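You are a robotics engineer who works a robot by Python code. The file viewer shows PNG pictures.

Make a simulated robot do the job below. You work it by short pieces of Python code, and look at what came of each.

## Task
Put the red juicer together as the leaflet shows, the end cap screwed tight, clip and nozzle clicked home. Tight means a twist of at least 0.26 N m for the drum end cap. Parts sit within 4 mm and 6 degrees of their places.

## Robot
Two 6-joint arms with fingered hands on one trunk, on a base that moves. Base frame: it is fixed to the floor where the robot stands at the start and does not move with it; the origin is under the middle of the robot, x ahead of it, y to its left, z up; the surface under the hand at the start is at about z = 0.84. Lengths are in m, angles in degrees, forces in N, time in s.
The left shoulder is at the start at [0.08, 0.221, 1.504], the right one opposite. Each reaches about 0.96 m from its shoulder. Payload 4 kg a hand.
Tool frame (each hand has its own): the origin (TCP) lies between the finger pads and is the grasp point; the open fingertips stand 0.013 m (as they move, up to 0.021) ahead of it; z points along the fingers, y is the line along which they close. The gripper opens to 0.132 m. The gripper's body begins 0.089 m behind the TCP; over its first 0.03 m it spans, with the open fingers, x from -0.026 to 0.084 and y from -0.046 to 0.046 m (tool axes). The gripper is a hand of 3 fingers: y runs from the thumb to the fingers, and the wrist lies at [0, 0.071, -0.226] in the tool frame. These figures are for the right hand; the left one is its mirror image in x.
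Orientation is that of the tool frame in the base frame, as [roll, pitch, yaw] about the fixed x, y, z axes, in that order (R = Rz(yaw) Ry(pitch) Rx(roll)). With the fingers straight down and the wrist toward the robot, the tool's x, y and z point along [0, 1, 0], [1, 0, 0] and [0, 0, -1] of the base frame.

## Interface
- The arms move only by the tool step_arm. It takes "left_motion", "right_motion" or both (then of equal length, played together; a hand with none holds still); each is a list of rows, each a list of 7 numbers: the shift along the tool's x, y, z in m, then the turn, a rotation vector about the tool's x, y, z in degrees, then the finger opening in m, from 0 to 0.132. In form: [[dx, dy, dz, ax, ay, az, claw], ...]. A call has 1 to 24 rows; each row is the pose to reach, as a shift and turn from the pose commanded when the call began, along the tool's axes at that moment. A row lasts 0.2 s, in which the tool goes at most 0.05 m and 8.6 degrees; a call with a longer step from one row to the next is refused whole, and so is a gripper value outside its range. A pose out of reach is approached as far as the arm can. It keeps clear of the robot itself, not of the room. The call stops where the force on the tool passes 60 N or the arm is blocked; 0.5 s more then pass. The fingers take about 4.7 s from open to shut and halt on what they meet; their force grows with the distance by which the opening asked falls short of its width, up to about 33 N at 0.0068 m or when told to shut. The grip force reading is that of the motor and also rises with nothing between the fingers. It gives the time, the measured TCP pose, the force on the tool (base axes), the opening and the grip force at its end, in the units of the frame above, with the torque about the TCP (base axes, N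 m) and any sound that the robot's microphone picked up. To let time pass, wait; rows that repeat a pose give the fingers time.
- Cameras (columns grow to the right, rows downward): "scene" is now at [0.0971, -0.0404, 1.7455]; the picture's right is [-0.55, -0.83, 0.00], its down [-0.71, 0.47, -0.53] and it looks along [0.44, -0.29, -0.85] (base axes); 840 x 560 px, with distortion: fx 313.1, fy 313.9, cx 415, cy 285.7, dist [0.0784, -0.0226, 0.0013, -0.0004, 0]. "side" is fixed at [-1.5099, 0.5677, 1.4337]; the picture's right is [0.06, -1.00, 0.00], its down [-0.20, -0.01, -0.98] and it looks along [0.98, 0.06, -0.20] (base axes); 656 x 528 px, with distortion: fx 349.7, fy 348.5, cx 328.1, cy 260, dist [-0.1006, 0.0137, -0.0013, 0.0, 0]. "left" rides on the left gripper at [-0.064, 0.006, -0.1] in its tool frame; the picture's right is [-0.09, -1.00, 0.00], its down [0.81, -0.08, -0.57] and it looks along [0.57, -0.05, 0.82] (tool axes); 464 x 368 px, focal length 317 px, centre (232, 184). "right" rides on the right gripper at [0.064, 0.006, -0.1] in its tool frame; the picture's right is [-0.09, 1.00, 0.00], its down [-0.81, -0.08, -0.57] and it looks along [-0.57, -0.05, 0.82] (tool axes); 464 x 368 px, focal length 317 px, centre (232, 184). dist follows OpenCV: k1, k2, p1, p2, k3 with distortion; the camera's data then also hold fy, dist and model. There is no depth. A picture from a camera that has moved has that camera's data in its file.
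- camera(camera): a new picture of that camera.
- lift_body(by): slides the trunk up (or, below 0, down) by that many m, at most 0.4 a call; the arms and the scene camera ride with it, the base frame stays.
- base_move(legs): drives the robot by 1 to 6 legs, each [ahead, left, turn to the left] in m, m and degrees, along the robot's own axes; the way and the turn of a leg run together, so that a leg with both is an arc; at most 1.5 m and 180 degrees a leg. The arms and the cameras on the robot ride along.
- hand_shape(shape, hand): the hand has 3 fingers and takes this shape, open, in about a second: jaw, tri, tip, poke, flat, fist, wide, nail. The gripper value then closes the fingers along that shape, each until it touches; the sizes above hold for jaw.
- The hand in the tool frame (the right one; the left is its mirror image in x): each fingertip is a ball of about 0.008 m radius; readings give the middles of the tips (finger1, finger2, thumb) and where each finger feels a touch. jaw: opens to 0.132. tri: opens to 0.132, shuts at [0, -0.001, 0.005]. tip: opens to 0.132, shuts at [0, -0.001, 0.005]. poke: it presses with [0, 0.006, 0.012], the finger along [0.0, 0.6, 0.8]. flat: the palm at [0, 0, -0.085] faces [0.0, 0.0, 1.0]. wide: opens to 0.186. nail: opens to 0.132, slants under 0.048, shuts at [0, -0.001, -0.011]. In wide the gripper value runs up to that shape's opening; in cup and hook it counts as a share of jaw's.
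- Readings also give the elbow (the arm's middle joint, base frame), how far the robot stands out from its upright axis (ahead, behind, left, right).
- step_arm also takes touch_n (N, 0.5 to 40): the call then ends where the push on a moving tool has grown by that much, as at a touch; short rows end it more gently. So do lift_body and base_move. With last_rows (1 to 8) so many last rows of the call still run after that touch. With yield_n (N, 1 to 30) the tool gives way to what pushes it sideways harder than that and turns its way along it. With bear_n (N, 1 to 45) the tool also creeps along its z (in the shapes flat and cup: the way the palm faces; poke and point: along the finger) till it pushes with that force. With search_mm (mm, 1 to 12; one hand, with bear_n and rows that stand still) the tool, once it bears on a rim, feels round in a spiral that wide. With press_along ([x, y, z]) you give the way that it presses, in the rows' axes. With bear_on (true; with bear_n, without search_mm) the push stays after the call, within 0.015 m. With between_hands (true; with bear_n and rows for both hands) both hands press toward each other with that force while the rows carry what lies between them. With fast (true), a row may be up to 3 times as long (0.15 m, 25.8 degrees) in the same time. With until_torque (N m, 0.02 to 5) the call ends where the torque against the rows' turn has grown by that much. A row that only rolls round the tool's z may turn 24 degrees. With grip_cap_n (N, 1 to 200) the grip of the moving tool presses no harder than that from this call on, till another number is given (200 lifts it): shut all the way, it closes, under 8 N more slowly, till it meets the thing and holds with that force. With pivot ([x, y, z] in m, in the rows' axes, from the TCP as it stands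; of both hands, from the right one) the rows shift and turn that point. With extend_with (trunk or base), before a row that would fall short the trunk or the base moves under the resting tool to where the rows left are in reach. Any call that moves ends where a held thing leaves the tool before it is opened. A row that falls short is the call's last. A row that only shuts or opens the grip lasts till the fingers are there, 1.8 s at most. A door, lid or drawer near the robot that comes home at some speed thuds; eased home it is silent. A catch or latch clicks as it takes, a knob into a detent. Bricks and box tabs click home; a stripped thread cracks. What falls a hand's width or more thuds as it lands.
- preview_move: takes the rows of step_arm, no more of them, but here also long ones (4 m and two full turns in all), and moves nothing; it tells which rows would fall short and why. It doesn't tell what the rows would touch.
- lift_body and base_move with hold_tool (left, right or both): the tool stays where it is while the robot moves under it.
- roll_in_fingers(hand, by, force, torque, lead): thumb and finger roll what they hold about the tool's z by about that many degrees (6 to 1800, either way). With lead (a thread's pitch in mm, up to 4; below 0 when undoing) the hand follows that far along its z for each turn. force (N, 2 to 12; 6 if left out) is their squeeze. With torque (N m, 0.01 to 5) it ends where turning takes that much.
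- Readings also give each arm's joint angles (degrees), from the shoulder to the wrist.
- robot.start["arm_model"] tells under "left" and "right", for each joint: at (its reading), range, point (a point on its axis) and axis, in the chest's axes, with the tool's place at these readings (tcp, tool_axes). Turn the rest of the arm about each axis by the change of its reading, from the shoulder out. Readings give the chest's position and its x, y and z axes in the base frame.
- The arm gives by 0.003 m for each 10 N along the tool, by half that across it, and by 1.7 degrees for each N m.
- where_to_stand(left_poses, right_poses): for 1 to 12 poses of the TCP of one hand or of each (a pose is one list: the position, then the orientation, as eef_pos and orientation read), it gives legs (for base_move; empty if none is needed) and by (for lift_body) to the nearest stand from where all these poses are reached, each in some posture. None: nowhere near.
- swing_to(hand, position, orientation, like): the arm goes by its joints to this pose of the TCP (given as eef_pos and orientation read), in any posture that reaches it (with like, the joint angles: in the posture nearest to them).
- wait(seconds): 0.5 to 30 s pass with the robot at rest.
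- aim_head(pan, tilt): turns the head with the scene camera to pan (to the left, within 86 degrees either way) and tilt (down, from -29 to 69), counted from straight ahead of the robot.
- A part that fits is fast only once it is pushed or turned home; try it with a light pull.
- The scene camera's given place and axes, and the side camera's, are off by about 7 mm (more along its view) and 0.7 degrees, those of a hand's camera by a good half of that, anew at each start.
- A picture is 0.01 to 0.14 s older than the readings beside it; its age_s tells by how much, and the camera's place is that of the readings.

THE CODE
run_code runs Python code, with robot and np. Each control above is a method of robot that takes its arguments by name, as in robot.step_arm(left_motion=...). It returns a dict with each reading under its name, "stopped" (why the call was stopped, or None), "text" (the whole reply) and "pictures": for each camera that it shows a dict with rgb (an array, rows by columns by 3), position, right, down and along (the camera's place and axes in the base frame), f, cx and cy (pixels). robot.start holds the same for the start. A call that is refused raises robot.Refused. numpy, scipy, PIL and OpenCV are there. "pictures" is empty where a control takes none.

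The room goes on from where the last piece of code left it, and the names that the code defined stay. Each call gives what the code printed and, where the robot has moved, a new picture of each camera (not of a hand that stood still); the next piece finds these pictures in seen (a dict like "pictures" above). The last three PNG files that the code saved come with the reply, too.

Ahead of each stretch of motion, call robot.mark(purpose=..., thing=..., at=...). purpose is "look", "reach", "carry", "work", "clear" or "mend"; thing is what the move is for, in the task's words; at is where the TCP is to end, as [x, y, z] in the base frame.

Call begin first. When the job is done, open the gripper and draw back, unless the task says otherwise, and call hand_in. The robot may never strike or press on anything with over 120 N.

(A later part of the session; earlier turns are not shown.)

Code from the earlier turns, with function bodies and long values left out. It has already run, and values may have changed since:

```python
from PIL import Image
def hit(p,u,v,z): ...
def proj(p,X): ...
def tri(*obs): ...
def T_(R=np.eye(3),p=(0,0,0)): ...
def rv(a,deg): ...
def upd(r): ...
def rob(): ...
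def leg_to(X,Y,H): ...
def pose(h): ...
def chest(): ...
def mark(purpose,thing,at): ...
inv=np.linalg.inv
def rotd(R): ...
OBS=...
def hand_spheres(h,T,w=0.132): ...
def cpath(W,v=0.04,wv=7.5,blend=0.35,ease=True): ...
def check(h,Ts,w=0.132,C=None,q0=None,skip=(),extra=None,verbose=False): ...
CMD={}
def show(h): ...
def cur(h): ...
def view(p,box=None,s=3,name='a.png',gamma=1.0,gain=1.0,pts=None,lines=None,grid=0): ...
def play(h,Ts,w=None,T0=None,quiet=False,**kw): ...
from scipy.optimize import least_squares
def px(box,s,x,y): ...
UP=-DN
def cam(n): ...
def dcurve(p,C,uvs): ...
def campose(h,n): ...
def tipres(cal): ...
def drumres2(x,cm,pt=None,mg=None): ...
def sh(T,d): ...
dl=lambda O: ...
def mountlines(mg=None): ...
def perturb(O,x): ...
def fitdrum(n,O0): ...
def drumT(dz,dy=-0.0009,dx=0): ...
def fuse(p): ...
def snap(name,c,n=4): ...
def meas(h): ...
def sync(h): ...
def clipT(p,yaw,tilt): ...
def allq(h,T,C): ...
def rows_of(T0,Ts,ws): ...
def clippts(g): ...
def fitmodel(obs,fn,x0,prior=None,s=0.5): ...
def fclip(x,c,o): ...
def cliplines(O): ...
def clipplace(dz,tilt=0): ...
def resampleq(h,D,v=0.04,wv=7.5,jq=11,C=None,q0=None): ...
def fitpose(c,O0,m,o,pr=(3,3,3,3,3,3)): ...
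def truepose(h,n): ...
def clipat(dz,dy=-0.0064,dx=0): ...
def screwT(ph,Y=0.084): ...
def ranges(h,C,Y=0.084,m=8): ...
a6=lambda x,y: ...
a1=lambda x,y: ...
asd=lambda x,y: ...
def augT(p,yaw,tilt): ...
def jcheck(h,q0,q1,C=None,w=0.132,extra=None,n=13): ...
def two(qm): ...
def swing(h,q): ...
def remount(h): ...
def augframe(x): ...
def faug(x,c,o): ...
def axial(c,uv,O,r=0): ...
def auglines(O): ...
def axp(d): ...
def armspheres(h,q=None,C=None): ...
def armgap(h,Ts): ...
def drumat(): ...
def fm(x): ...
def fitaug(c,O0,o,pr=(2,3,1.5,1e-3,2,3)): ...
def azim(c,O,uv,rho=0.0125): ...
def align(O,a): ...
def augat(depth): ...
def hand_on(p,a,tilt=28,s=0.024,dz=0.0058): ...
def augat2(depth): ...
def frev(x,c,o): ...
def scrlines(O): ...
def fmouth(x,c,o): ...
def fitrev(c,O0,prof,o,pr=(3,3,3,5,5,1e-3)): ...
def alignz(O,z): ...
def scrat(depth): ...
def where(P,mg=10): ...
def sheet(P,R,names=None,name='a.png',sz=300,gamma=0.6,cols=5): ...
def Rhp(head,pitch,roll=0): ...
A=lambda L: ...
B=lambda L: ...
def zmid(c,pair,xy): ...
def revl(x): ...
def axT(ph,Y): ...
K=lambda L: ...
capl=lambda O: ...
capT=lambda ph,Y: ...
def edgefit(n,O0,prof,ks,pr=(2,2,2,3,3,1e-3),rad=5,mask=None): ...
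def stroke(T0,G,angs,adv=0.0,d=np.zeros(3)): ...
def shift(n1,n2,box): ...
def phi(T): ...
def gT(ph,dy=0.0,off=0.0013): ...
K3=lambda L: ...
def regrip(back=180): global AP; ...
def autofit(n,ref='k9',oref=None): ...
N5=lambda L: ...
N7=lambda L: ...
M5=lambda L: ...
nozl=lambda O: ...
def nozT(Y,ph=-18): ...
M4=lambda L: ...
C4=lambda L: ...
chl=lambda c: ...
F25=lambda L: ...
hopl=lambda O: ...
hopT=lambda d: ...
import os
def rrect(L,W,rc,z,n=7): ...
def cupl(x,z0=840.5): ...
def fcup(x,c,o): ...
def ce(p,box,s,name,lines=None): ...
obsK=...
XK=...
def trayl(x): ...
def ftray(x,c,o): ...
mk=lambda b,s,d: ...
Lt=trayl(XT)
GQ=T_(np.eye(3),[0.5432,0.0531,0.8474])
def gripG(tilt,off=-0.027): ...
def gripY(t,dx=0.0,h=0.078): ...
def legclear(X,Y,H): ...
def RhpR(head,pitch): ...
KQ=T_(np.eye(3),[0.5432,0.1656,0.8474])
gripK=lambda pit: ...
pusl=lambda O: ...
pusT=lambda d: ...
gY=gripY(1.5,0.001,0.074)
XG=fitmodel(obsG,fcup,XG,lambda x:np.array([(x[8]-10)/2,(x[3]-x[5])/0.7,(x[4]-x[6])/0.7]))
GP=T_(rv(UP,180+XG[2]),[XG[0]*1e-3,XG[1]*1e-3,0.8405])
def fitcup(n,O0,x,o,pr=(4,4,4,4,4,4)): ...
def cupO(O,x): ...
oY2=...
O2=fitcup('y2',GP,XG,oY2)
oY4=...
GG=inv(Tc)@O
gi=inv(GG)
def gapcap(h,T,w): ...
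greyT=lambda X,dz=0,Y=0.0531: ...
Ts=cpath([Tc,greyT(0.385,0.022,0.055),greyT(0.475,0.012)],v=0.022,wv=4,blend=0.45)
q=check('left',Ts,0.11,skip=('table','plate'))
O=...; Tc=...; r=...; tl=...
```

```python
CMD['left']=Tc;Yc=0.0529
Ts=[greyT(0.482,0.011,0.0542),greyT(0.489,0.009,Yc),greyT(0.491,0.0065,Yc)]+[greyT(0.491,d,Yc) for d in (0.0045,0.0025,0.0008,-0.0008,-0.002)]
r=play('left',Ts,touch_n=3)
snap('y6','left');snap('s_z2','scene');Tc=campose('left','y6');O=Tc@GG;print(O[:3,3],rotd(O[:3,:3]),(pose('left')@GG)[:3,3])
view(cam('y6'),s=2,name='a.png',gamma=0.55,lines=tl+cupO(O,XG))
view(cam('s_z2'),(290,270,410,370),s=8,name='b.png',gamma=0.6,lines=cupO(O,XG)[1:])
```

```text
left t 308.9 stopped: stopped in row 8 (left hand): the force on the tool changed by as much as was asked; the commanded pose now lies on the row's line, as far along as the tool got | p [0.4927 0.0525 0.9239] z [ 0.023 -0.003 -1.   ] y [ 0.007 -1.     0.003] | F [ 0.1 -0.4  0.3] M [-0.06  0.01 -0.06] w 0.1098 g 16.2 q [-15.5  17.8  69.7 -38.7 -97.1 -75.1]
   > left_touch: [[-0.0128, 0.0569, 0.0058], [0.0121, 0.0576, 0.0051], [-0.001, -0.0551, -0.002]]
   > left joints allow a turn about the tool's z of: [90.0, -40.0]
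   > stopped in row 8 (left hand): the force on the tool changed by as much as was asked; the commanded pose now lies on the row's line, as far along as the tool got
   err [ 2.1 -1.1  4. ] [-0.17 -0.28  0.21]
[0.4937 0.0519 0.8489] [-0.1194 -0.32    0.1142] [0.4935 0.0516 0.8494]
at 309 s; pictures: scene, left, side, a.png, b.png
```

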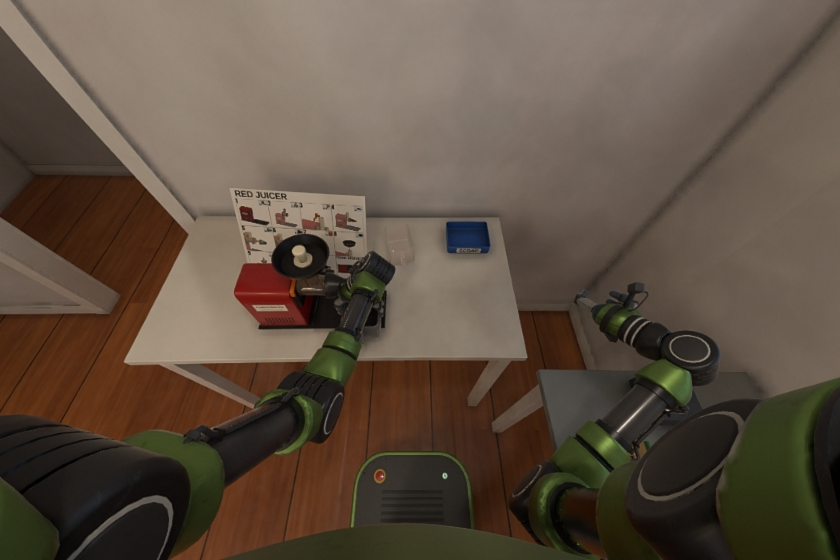

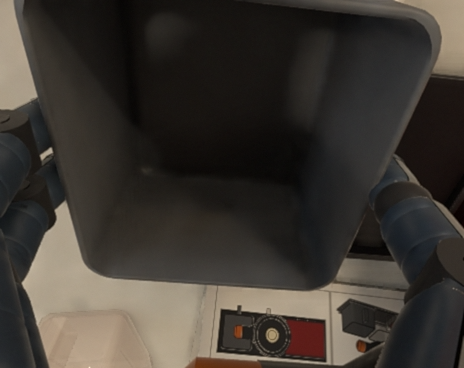

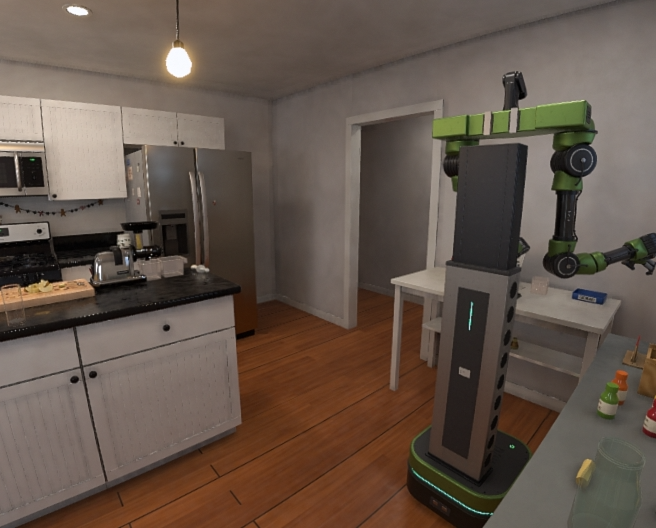

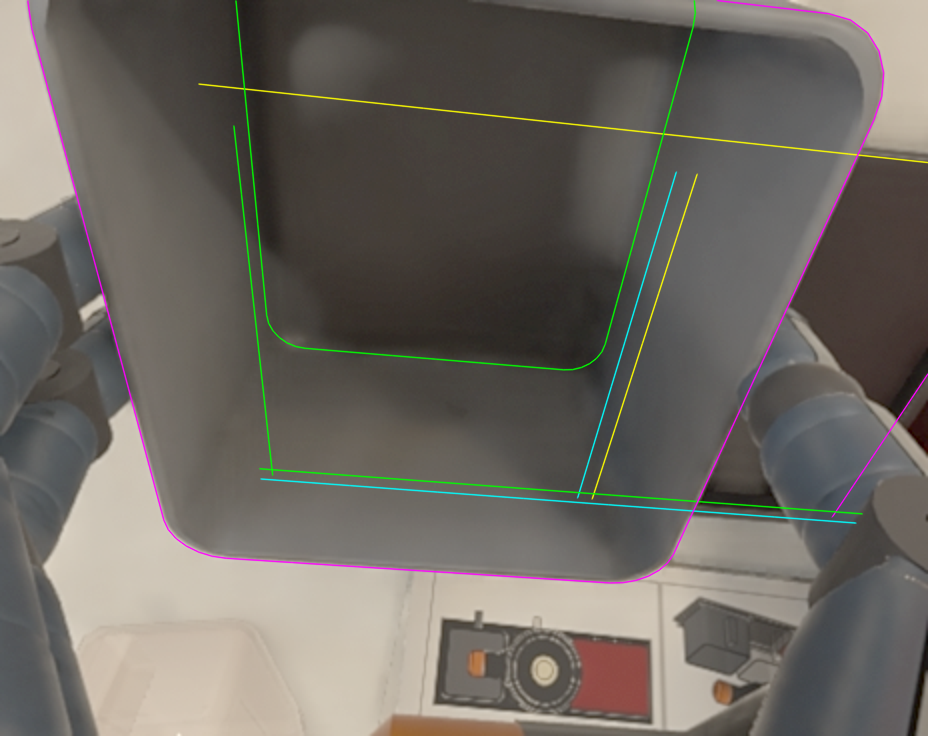

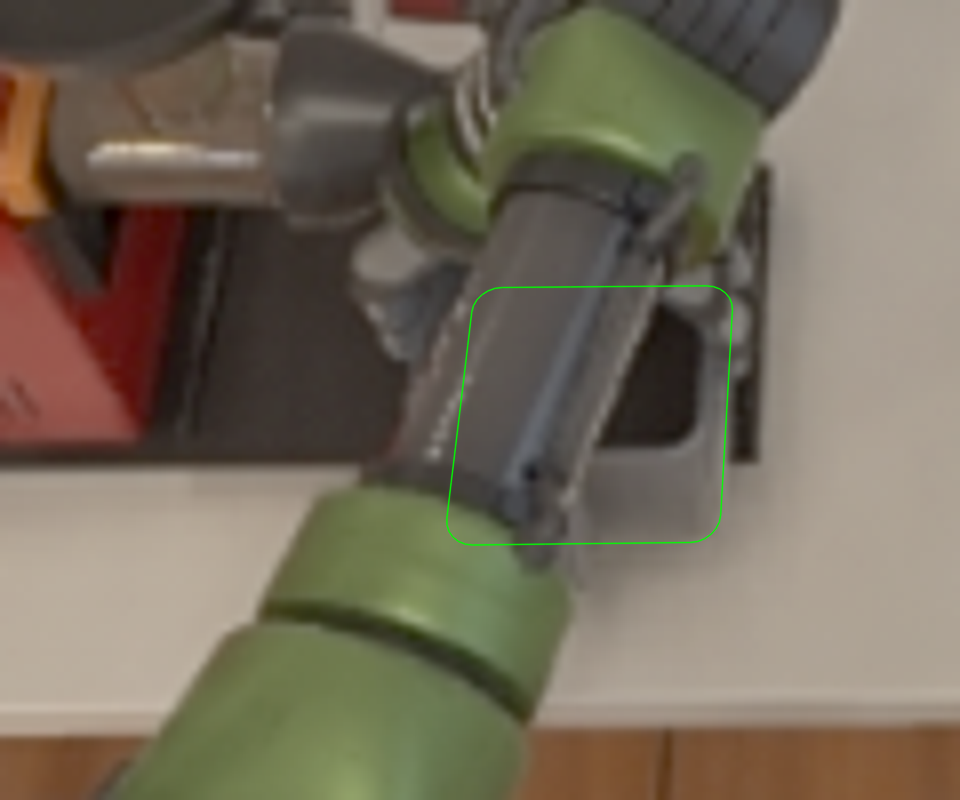

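```python
OG=T_(np.eye(3),[0.4936,0.0518,0.8482]);g2=gripY(22,-0.033,0.0725)
CMD['left']=Tc;T1=OG@g2
Ts=[Tc]+cpath([Tc,T1],v=0.012,wv=6)
mark('reach','grey cup',T1[:3,3]);r=play('left',Ts,w=0.126,grip_cap_n=200)
snap('y7','left');Tc=campose('left','y7');view(cam('y7'),s=2.5,name='a.png',gamma=0.55,lines=cupO(OG,XG)[:1]+tl[3:]);print((inv(OG)@Tc)[:3,3])
```

```text
left t 312.1 stopped: None | p [0.4609 0.0518 0.9202] z [ 0.373  0.003 -0.928] y [-0.    -1.    -0.003] | F [0.1 0.5 0. ] M [ 0.01 -0.01 -0.01] w 0.1268 g 0.1 q [-20.2   1.   87.6 -44.8 -86.5 -59.5]
   > left joints allow a turn about the tool's z of: [90.0, -250.0]
   err [ 0.3 -0.  -0.5] [ 0.19  0.1  -0.03]
[-0.0335  0.      0.0715]
at 312 s; pictures: scene, left, side, a.png
```

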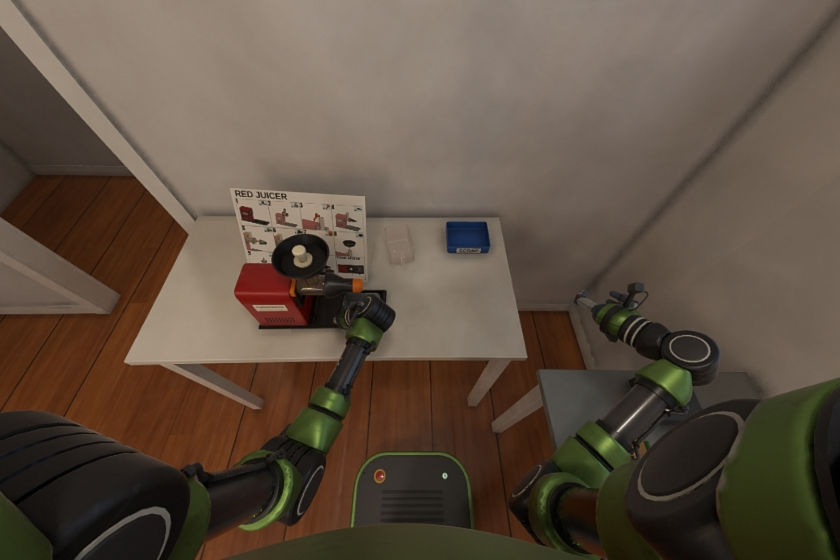

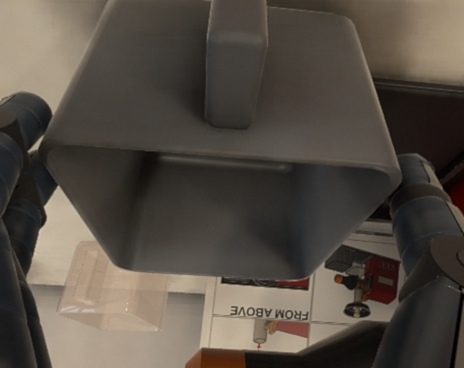

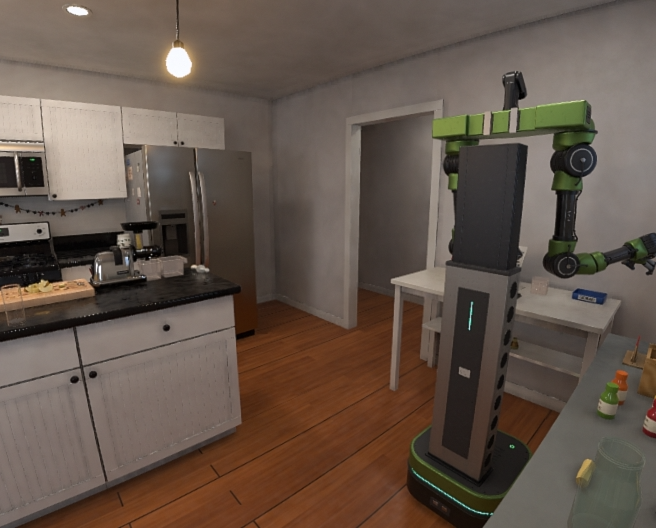

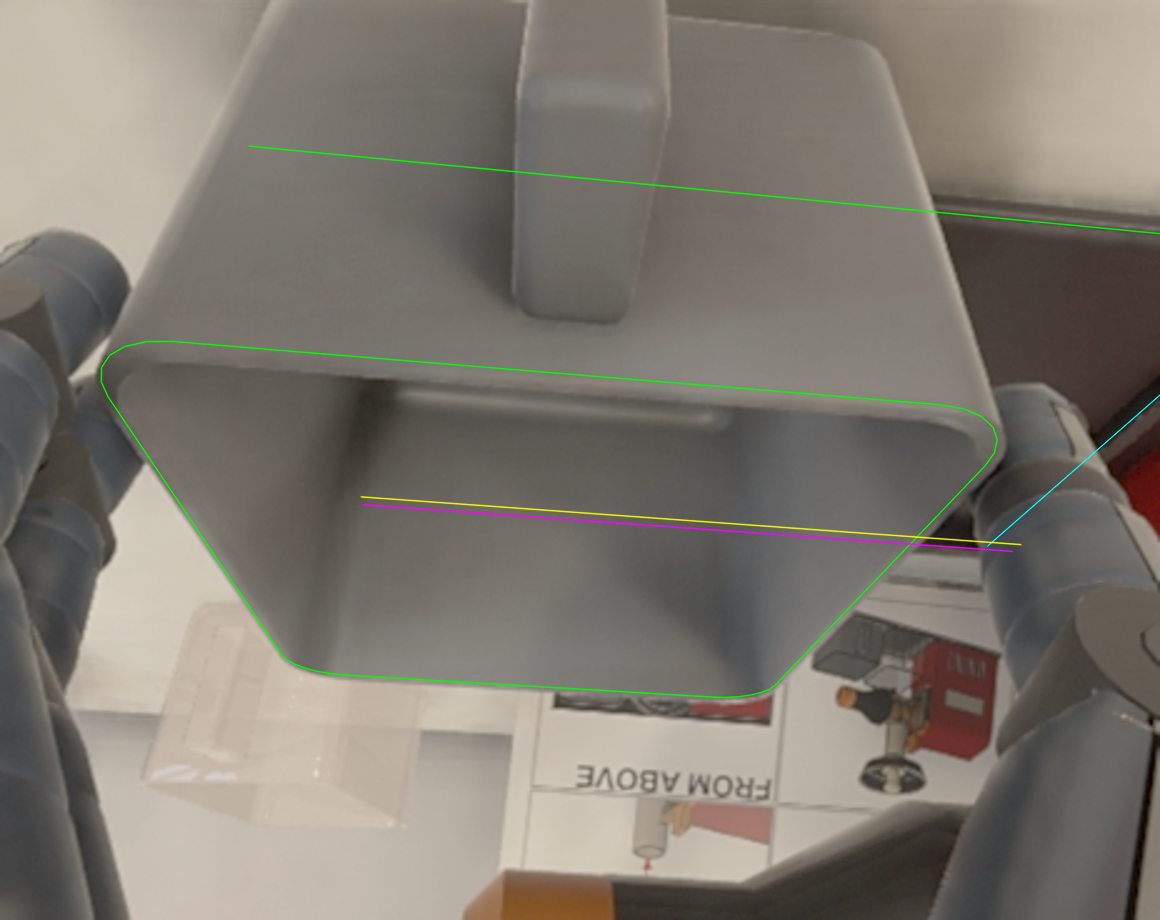

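```python
T1=cur('left');mark('work','grey cup',T1[:3,3]+[0.0495,0.001,0])
r=play('left',[T1,T1],w=0.1,grip_cap_n=10)
r=play('left',[sh(T1,[0.0492*s,0.001*s,0.0003]) for s in np.linspace(0.1,1,10)],touch_n=5)
snap('y8','left');snap('s_z3','scene');Tc=campose('left','y8');O=Tc@inv(inv(OG)@campose('left','y7'));print(O[:3,3],rotd(O[:3,:3]))
view(cam('y8'),s=2.5,name='a.png',gamma=0.5,lines=cupO(GQ,XG)+tl[:3]+tl[6:])
```

```text
left t 313.3 stopped: None | p [0.4611 0.0519 0.9203] z [ 0.373  0.002 -0.928] y [ 0.001 -1.    -0.002] | F [0.2 0.8 0. ] M [-0.03 -0.01 -0.02] w 0.1138 g 10.7 q [-20.2   1.   87.6 -44.8 -86.5 -59.5]
   > left_mean force: [0.27, 0.77, 0.16]
   > left_touch: [[-0.0124, 0.0583, 0.0059], [0.0108, 0.0568, 0.0066], [0.0004, -0.054, -0.0154]]
   > right_mean force: [-0.2, 0.15, 0.08]
   > left joints allow a turn about the tool's z of: [90.0, -250.0]
   err [ 0.5  0.1 -0.4] [0.09 0.1  0.04]
left t 315.8 stopped: None | p [0.5097 0.0532 0.9189] z [ 0.373  0.001 -0.928] y [-0.001 -1.    -0.002] | F [-0.5  1.8  0.7] M [-0.09 -0.01 -0.06] w 0.1136 g 10.0 q [-17.8   8.3  78.9 -44.8 -83.7 -60.2]
   > left_touch: [[-0.0121, 0.0582, 0.006], [0.0104, 0.0576, 0.0059], [0.0006, -0.0539, -0.0155]]
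   > left joints allow a turn about the tool's z of: [90.0, -250.0]
   err [-0.1  0.4 -2.1] [ 0.09  0.1  -0.06]
[0.5433 0.0524 0.8477] [-0.1572 -0.022  -0.0006]
at 316 s; pictures: scene, left, side, a.png
```

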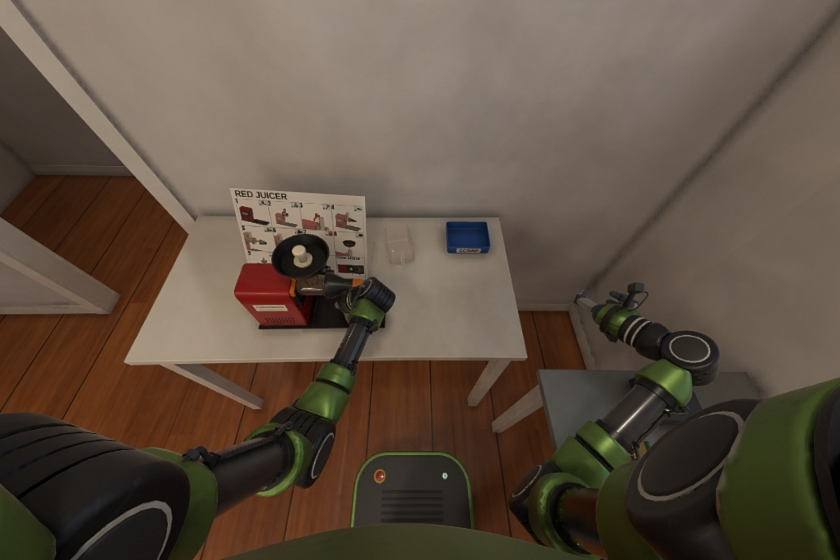

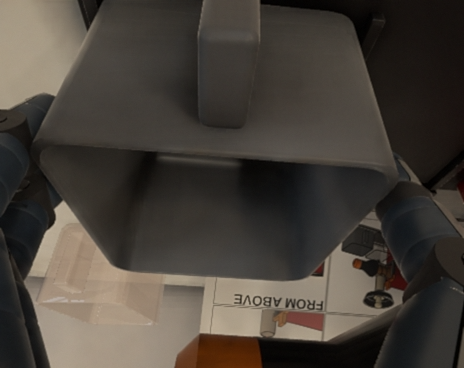

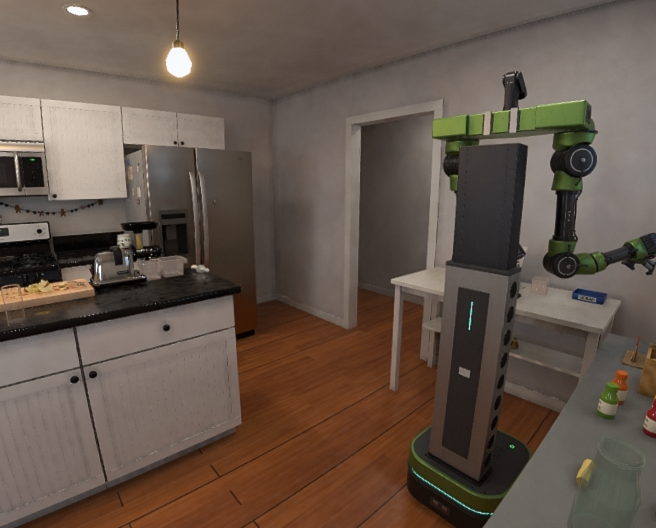

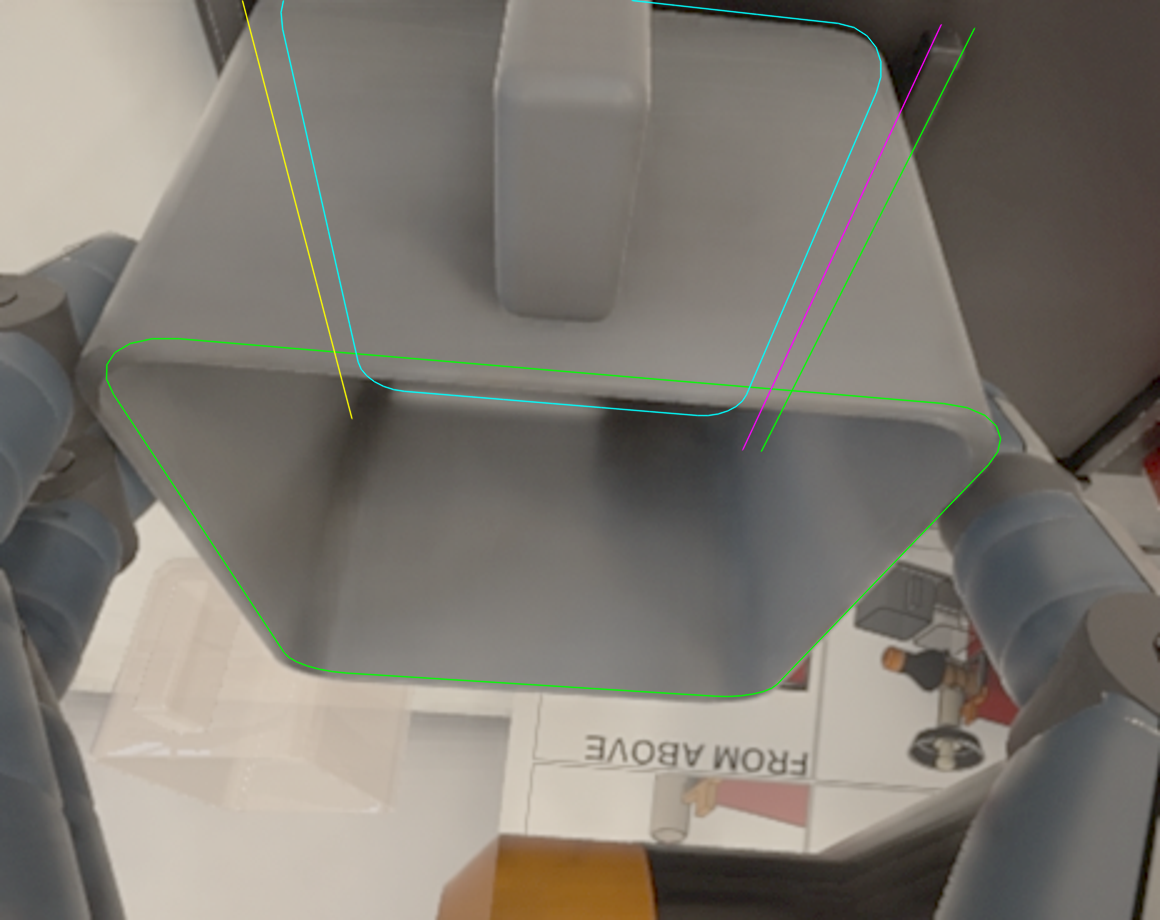

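```python
view(cam('y8'),(320,0,410,70),s=8,name='t1.png',gamma=0.4);view(cam('y8'),(60,0,150,70),s=8,name='t2.png',gamma=0.4)
Image.fromarray(np.hstack([np.array(Image.open('t2.png')),np.array(Image.open('t1.png'))])).save('a.png');os.remove('t1.png');os.remove('t2.png')
oY8={0:F25([(78,375),(90,412),(150,497),(220,588),(280,664),(320,680),(520,690),(730,703),(768,696),(860,607),(940,520),(990,445)]),1:F25([(655,8),(760,21),(840,30)])}
O=fitcup('y8',GQ,XG,oY8,pr=(4,4,1,0.5,0.5,4));print(O[:3,3],rotd(O[:3,:3]))
view(cam('y8'),s=2,name='b.png',gamma=0.5,lines=cupO(O,XG))
```

```text
[-0.66 -1.63  2.56  0.28  0.17  0.09] [ 0.6  0.2  0.8 -0.4 -1.   0.4 -1.2 -1.   0.1  1.3 -0.3  0.7 -0.4 -0.9 -0.4]
[0.5425 0.0515 0.85  ] [0.2812 0.1747 0.0883]
at 316 s; pictures: a.png, b.png
```

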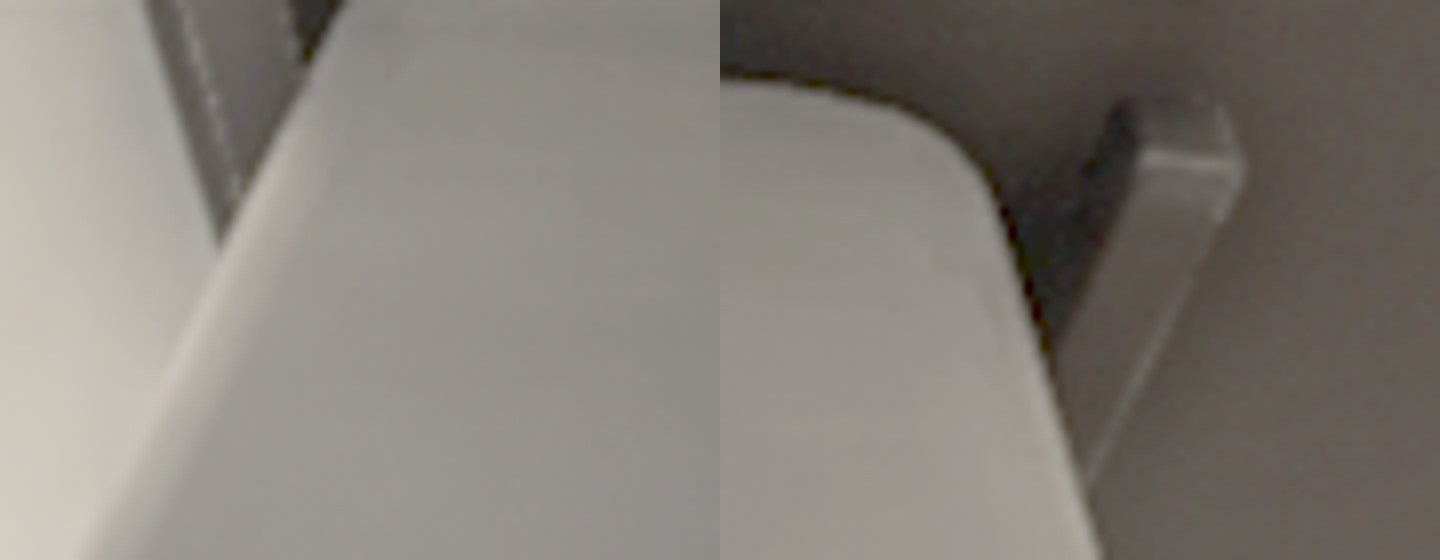

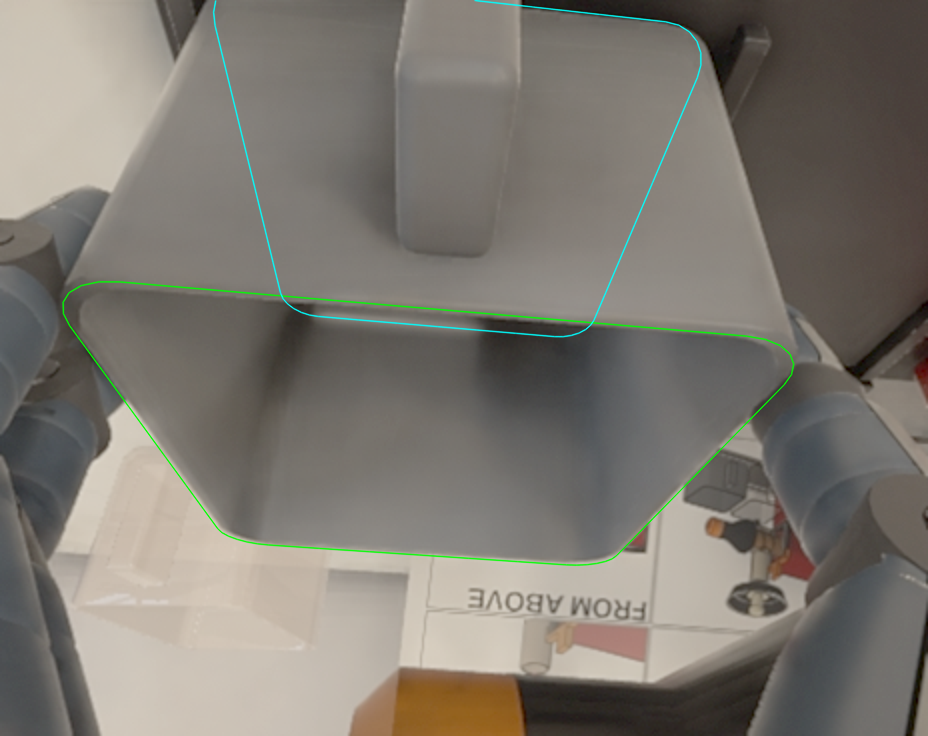

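```python
c=cam('y8');print([hit(c,320+(u-720)/8-0.44,v/8-0.44,0.853).round(4) for u,v in ((1136,160),(1243,170))],hit(c,60+292/8-0.44,20/8-0.44,0.853))
OBS['grey']=([0.484,-0.003,0.84],[0.602,0.109,0.932]);OBS['ghandle']=([0.453,0.044,0.86],[0.486,0.062,0.922])
T0=sync('left');T1=T0@T_(np.eye(3),[0,0,-0.035]);T2=sh(T1,[-0.035,0,0.012])
mark('clear','grey cup',T2[:3,3])
r=play('left',[T0]+cpath([T0,T1,T2],v=0.018),w=0.13,grip_cap_n=200)
snap('y9','left');view(cam('y9'),s=2.5,name='a.png',gamma=0.5,lines=cupO(GQ,XG)+tl[:3]+tl[6:])
for yaw in (-70,-60,-45):
  for P in ([0.27,0.42,1.08],[0.3,0.45,1.08]):
    R_=rv(UP,yaw+90)@gripY(35)[:3,:3];print(yaw,P,allq('left',T_(R_,P),chest())[:1])
print(allq('left',T_(gripY(30)[:3,:3],[0.3,0.42,1.08]),chest())[:1])
```

```text
[array([0.4851, 0.1116, 0.853 ]), array([0.485 , 0.1175, 0.853 ])] [ 0.4903 -0.0058  0.853 ]
left t 318.2 stopped: None | p [0.4624 0.0549 0.9656] z [ 0.373  0.003 -0.928] y [-0.    -1.    -0.003] | F [ 0.9  0.9 -0.1] M [ 0.04 -0.01 -0.01] w 0.1313 g 0.2 q [-19.8   0.5  95.8 -44.8 -91.7 -65.2]
   > left joints allow a turn about the tool's z of: [90.0, -60.0]
   err [0.7 2.3 1.9] [0.15 0.01 0.02]
-70 [0.27, 0.42, 1.08] [[50, -18, 128, -22, -63, -105]]
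-70 [0.3, 0.45, 1.08] [[50, -12, 123, -23, -65, -105]]
-60 [0.27, 0.42, 1.08] [[45, -18, 128, -33, -71, -91]]
-60 [0.3, 0.45, 1.08] [[45, -11, 122, -33, -71, -92]]
-45 [0.27, 0.42, 1.08] [[37, -15, 126, -45, -84, -75]]
-45 [0.3, 0.45, 1.08] [[38, -9, 120, -44, -84, -76]]
[[53, -11, 125, -5, -65, -132]]
at 318 s; pictures: scene, left, side, a.png
```

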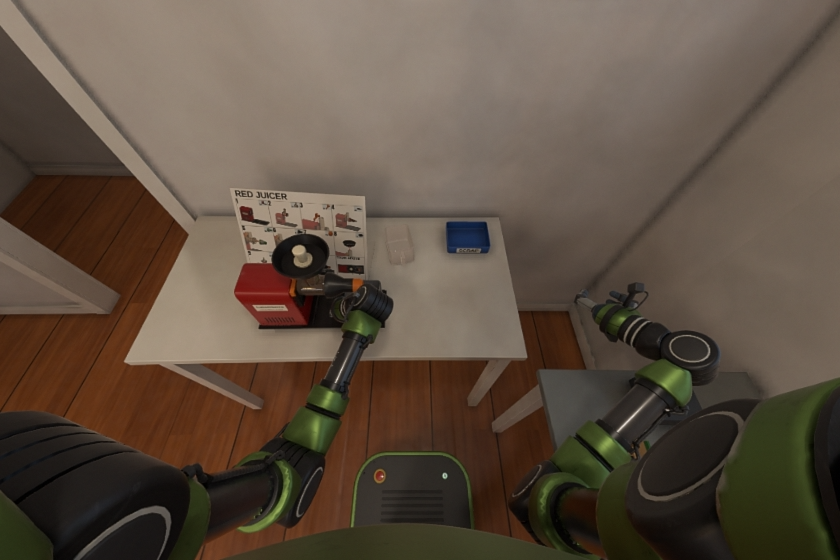

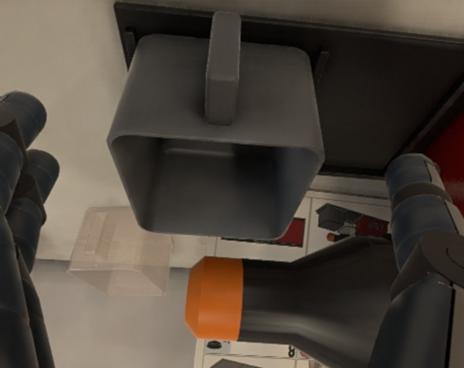

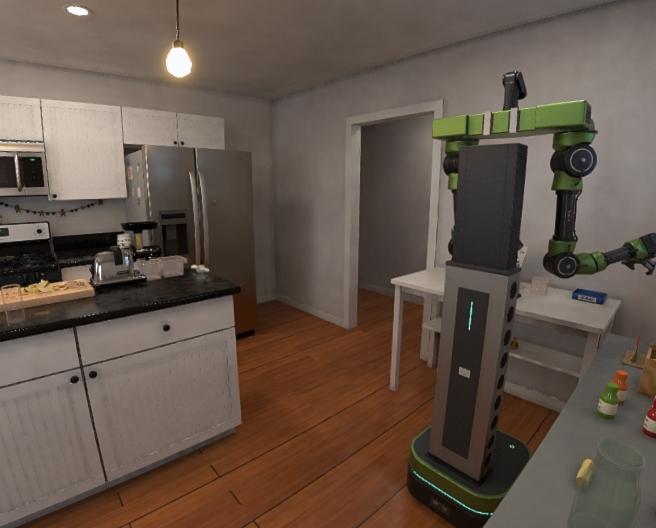

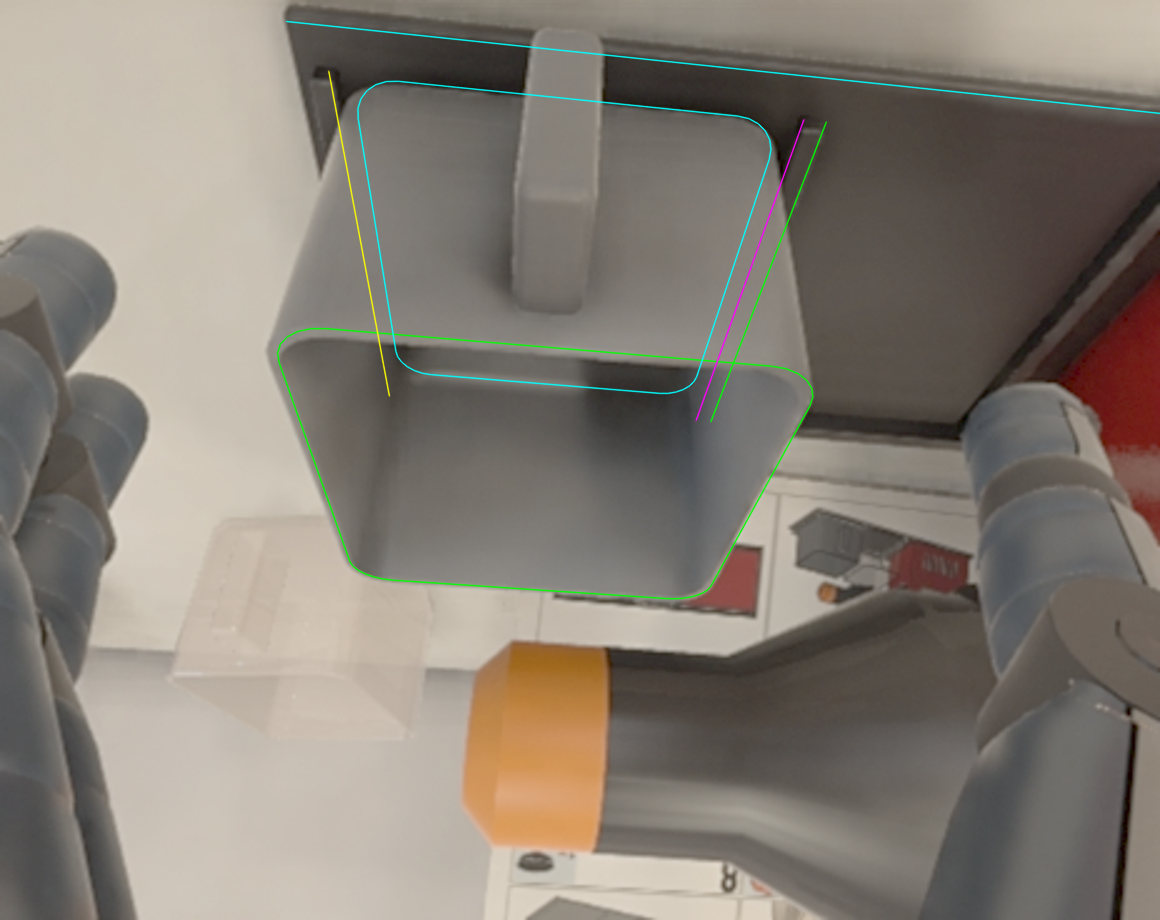

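```python
view(cam('y6'),(205,295,335,368),s=9,name='a.png',gamma=0.6)
obsK['v1']=mk((115,150),6,{0:[(330,105),(415,68),(462,92),(530,215),(660,450),(735,590),(55,460),(140,665),(215,840),(255,888),(450,810),(650,695)]})
obsK['v0']=mk((100,0),9,{1:[(480,738),(600,680),(800,585),(900,530),(425,752),(330,665),(275,570)]})
XK=fitmodel(obsK,fcup,XK,lambda x:np.array([(x[8]-11)/1,(x[7]-83.4)/1,(x[3]-117)/1,(x[3]-x[5])/0.7,(x[4]-x[6])/0.7]))
KP=T_(rv(UP,XK[2]),[XK[0]*1e-3,XK[1]*1e-3,0.8405])
def handl(O,L,out=28,h0=17,h1=72,t=8,w=15):
    x0=-L/2;ls=[]
    for y in (-w/2,w/2):
        ls+=[np.array([[x0,y,h0],[x0-out,y,h0],[x0-out,y,h1],[x0,y,h1],[x0,y,h1-t],[x0-out+t,y,h1-t],[x0-out+t,y,h0+t],[x0,y,h0+t],[x0,y,h0]])*1e-3]
    return [l@O[:3,:3].T+O[:3,3] for l in ls]
c7,c9,c8=cam('y7'),cam('y9'),cam('y8')
for nm,p8,p9 in (('wall/top',(556,317),(552,310)),('outer top',(572,88),(556,195))): print(nm,tri((c8,*px((0,0),2.5,*p8)),(c9,*px((0,0),2.5,*p9))))
ce(cam('d8'),(220,310,330,368),10,'b.png',handl(KP,XK[3]))
uv=proj(cam('s_x'),KP[:3,3])[0].round().astype(int);ce(cam('s_x'),(uv[0]-10,uv[1]-5,uv[0]+35,uv[1]+35),20,'c.png',handl(KP,XK[3]))
```

```text
[793.3  -58.4   11.75 119.    91.12 119.31  89.51  80.68  10.87] 
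+- [0.7  0.5  0.27 0.54 0.38 0.88 0.96 0.47 0.63] max res px 3.0 nz 0.97
wall/top (array([0.4437, 0.0513, 0.9608]), [0.0009591150343675927, 0.0009591150343676391])
outer top (array([0.4574, 0.0511, 0.9199]), [0.0004904853839041551, 0.0004904853839041604])
at 318 s; pictures: a.png, b.png, c.png
```

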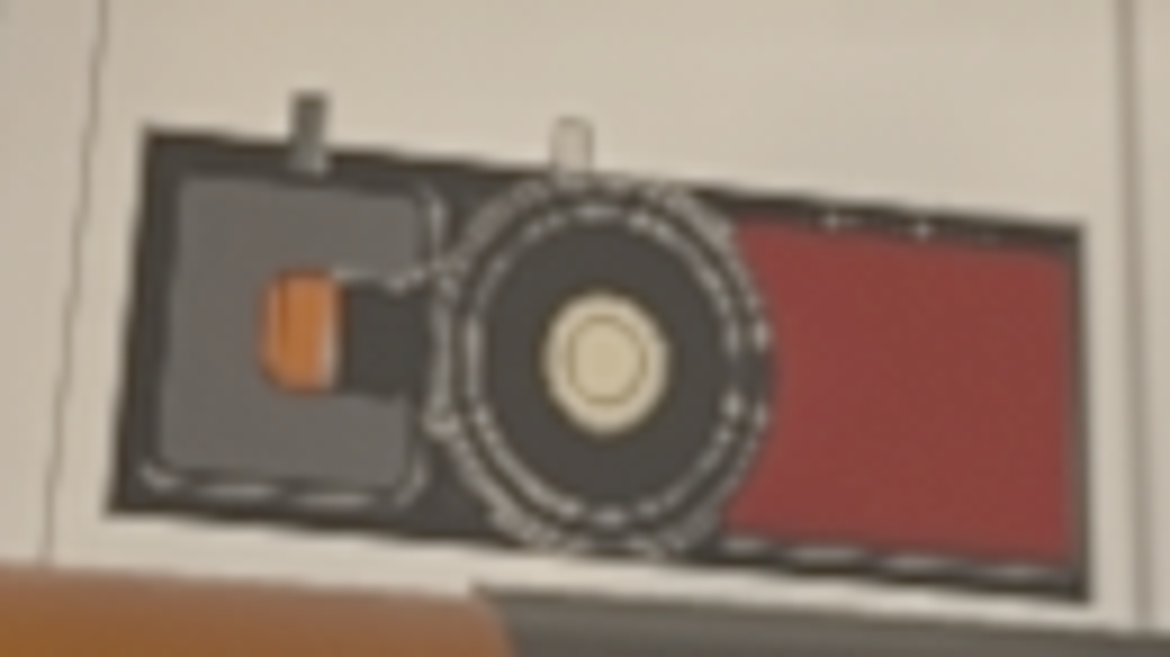

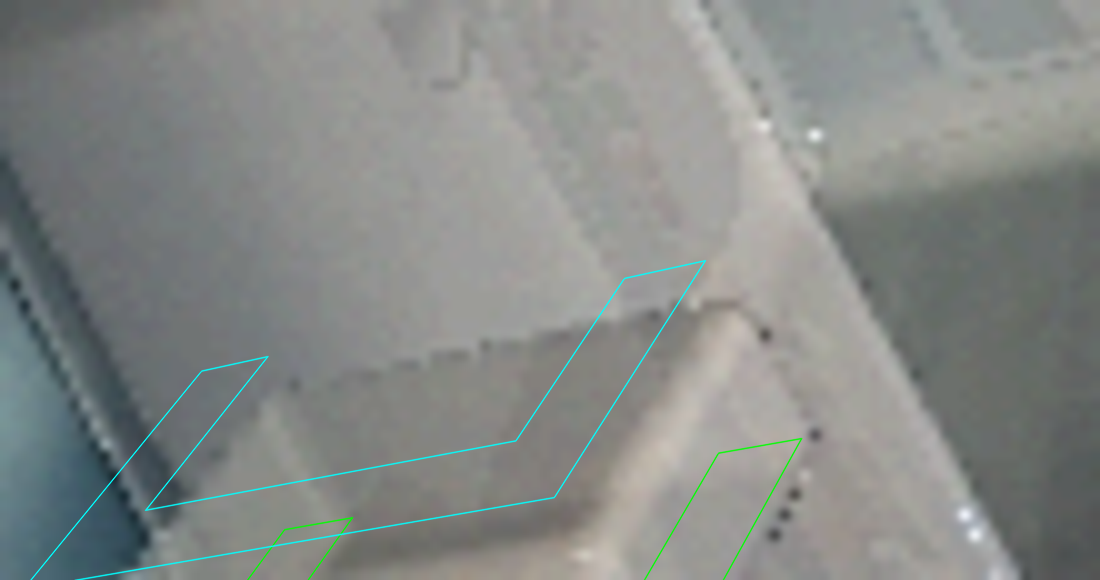

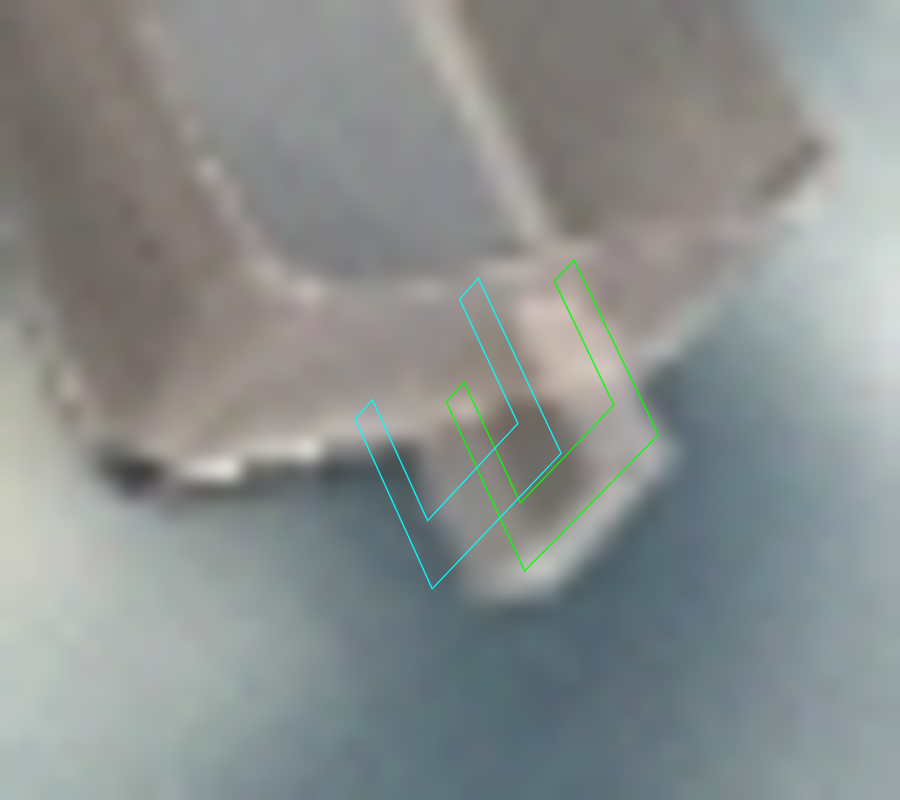

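```python
gripK=lambda pit:T_(RhpR(0,pit),[-0.0755,0,0.049])@T_(np.eye(3),[0,0,-0.0048])
for pit in (22,28):
  for cz in (1.3,1.34,1.38,1.42):
    C=chest();C[2,3]=cz
    print(pit,cz,[allq('right',T@gripK(pit),C)[:1] for T in (KP,T_(rv(UP,15),[0.55,-0.1,0.87]),T_(rv(UP,15),[0.38,-0.05,0.87]),T_(rv(UP,5),[0.37,0.07,0.87]),sh(KQ,[-0.15,0,0.012]),KQ)])
```

```text
22 1.3 [[[-15, 24, 72, 59, -45, 42]], [[-17, -12, 122, 51, -54, 55]], [[-50, -33, 136, 13, -31, 91]], [[-75, -10, 119, -39, -46, 143]], [[-77, 8, 98, -48, -48, 153]], [[-60, 17, 85, -32, -33, 137]]]
22 1.34 [[[-15, 25, 65, 65, -42, 33]], [[-17, -14, 116, 55, -50, 48]], [[-50, -33, 129, 17, -24, 87]], [[-75, -11, 114, -44, -40, 149]], [[-77, 8, 92, -53, -43, 160]], [[-60, 16, 78, -39, -27, 145]]]
22 1.38 [[[-15, 26, 56, 74, -39, 22]], [[-17, -14, 110, 60, -46, 40]], [[-50, -33, 122, 23, -18, 81]], [[-75, -11, 107, -50, -36, 157]], [[-77, 8, 85, -59, -40, 168]], [[-60, 17, 71, -49, -22, 156]]]
22 1.42 [[[-15, 30, 43, 85, -37, 8]], [[-17, -13, 103, 66, -43, 32]], [[-50, -32, 115, 34, -12, 69]], [[-75, -11, 100, -58, -32, 167]], [[-77, 8, 78, 113, 37, -2]], [[-60, 19, 62, 114, 18, -5]]]
28 1.3 [[[-15, 26, 73, 52, -50, 52]], [[-17, -10, 124, 46, -61, 64]], [[-49, -30, 138, 15, -40, 94]], [[-74, -8, 122, -30, -51, 139]], [[-76, 9, 100, -40, -51, 149]], [[-59, 18, 87, -23, -38, 133]]]
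28 1.34 [[[-15, 26, 66, 57, -46, 44]], [[-17, -11, 118, 49, -56, 58]], [[-49, -31, 132, 18, -33, 90]], [[-74, -10, 116, -34, -45, 143]], [[-76, 8, 95, -43, -47, 155]], [[-59, 17, 81, -27, -33, 137]]]
28 1.38 [[[-15, 27, 58, 64, -42, 35]], [[-17, -12, 112, 53, -52, 51]], [[-49, -32, 126, 22, -27, 86]], [[-74, -10, 110, -38, -39, 149]], [[-76, 8, 89, -48, -42, 161]], [[-59, 17, 74, -33, -27, 144]]]
28 1.42 [[[-15, 30, 46, 73, -39, 23]], [[-17, -12, 105, 58, -48, 44]], [[-49, -31, 119, 28, -21, 79]], [[-74, -10, 104, -44, -34, 157]], [[-76, 8, 82, -54, -38, 169]], [[-59, 18, 66, -43, -21, 155]]]
at 318 s; pictures: none, as the robot has not moved
```

```python
import inspect
p=snap('s_now','scene');view(p,None,1.5,'a.png')
```

```text
at 318 s; pictures: a.png
```

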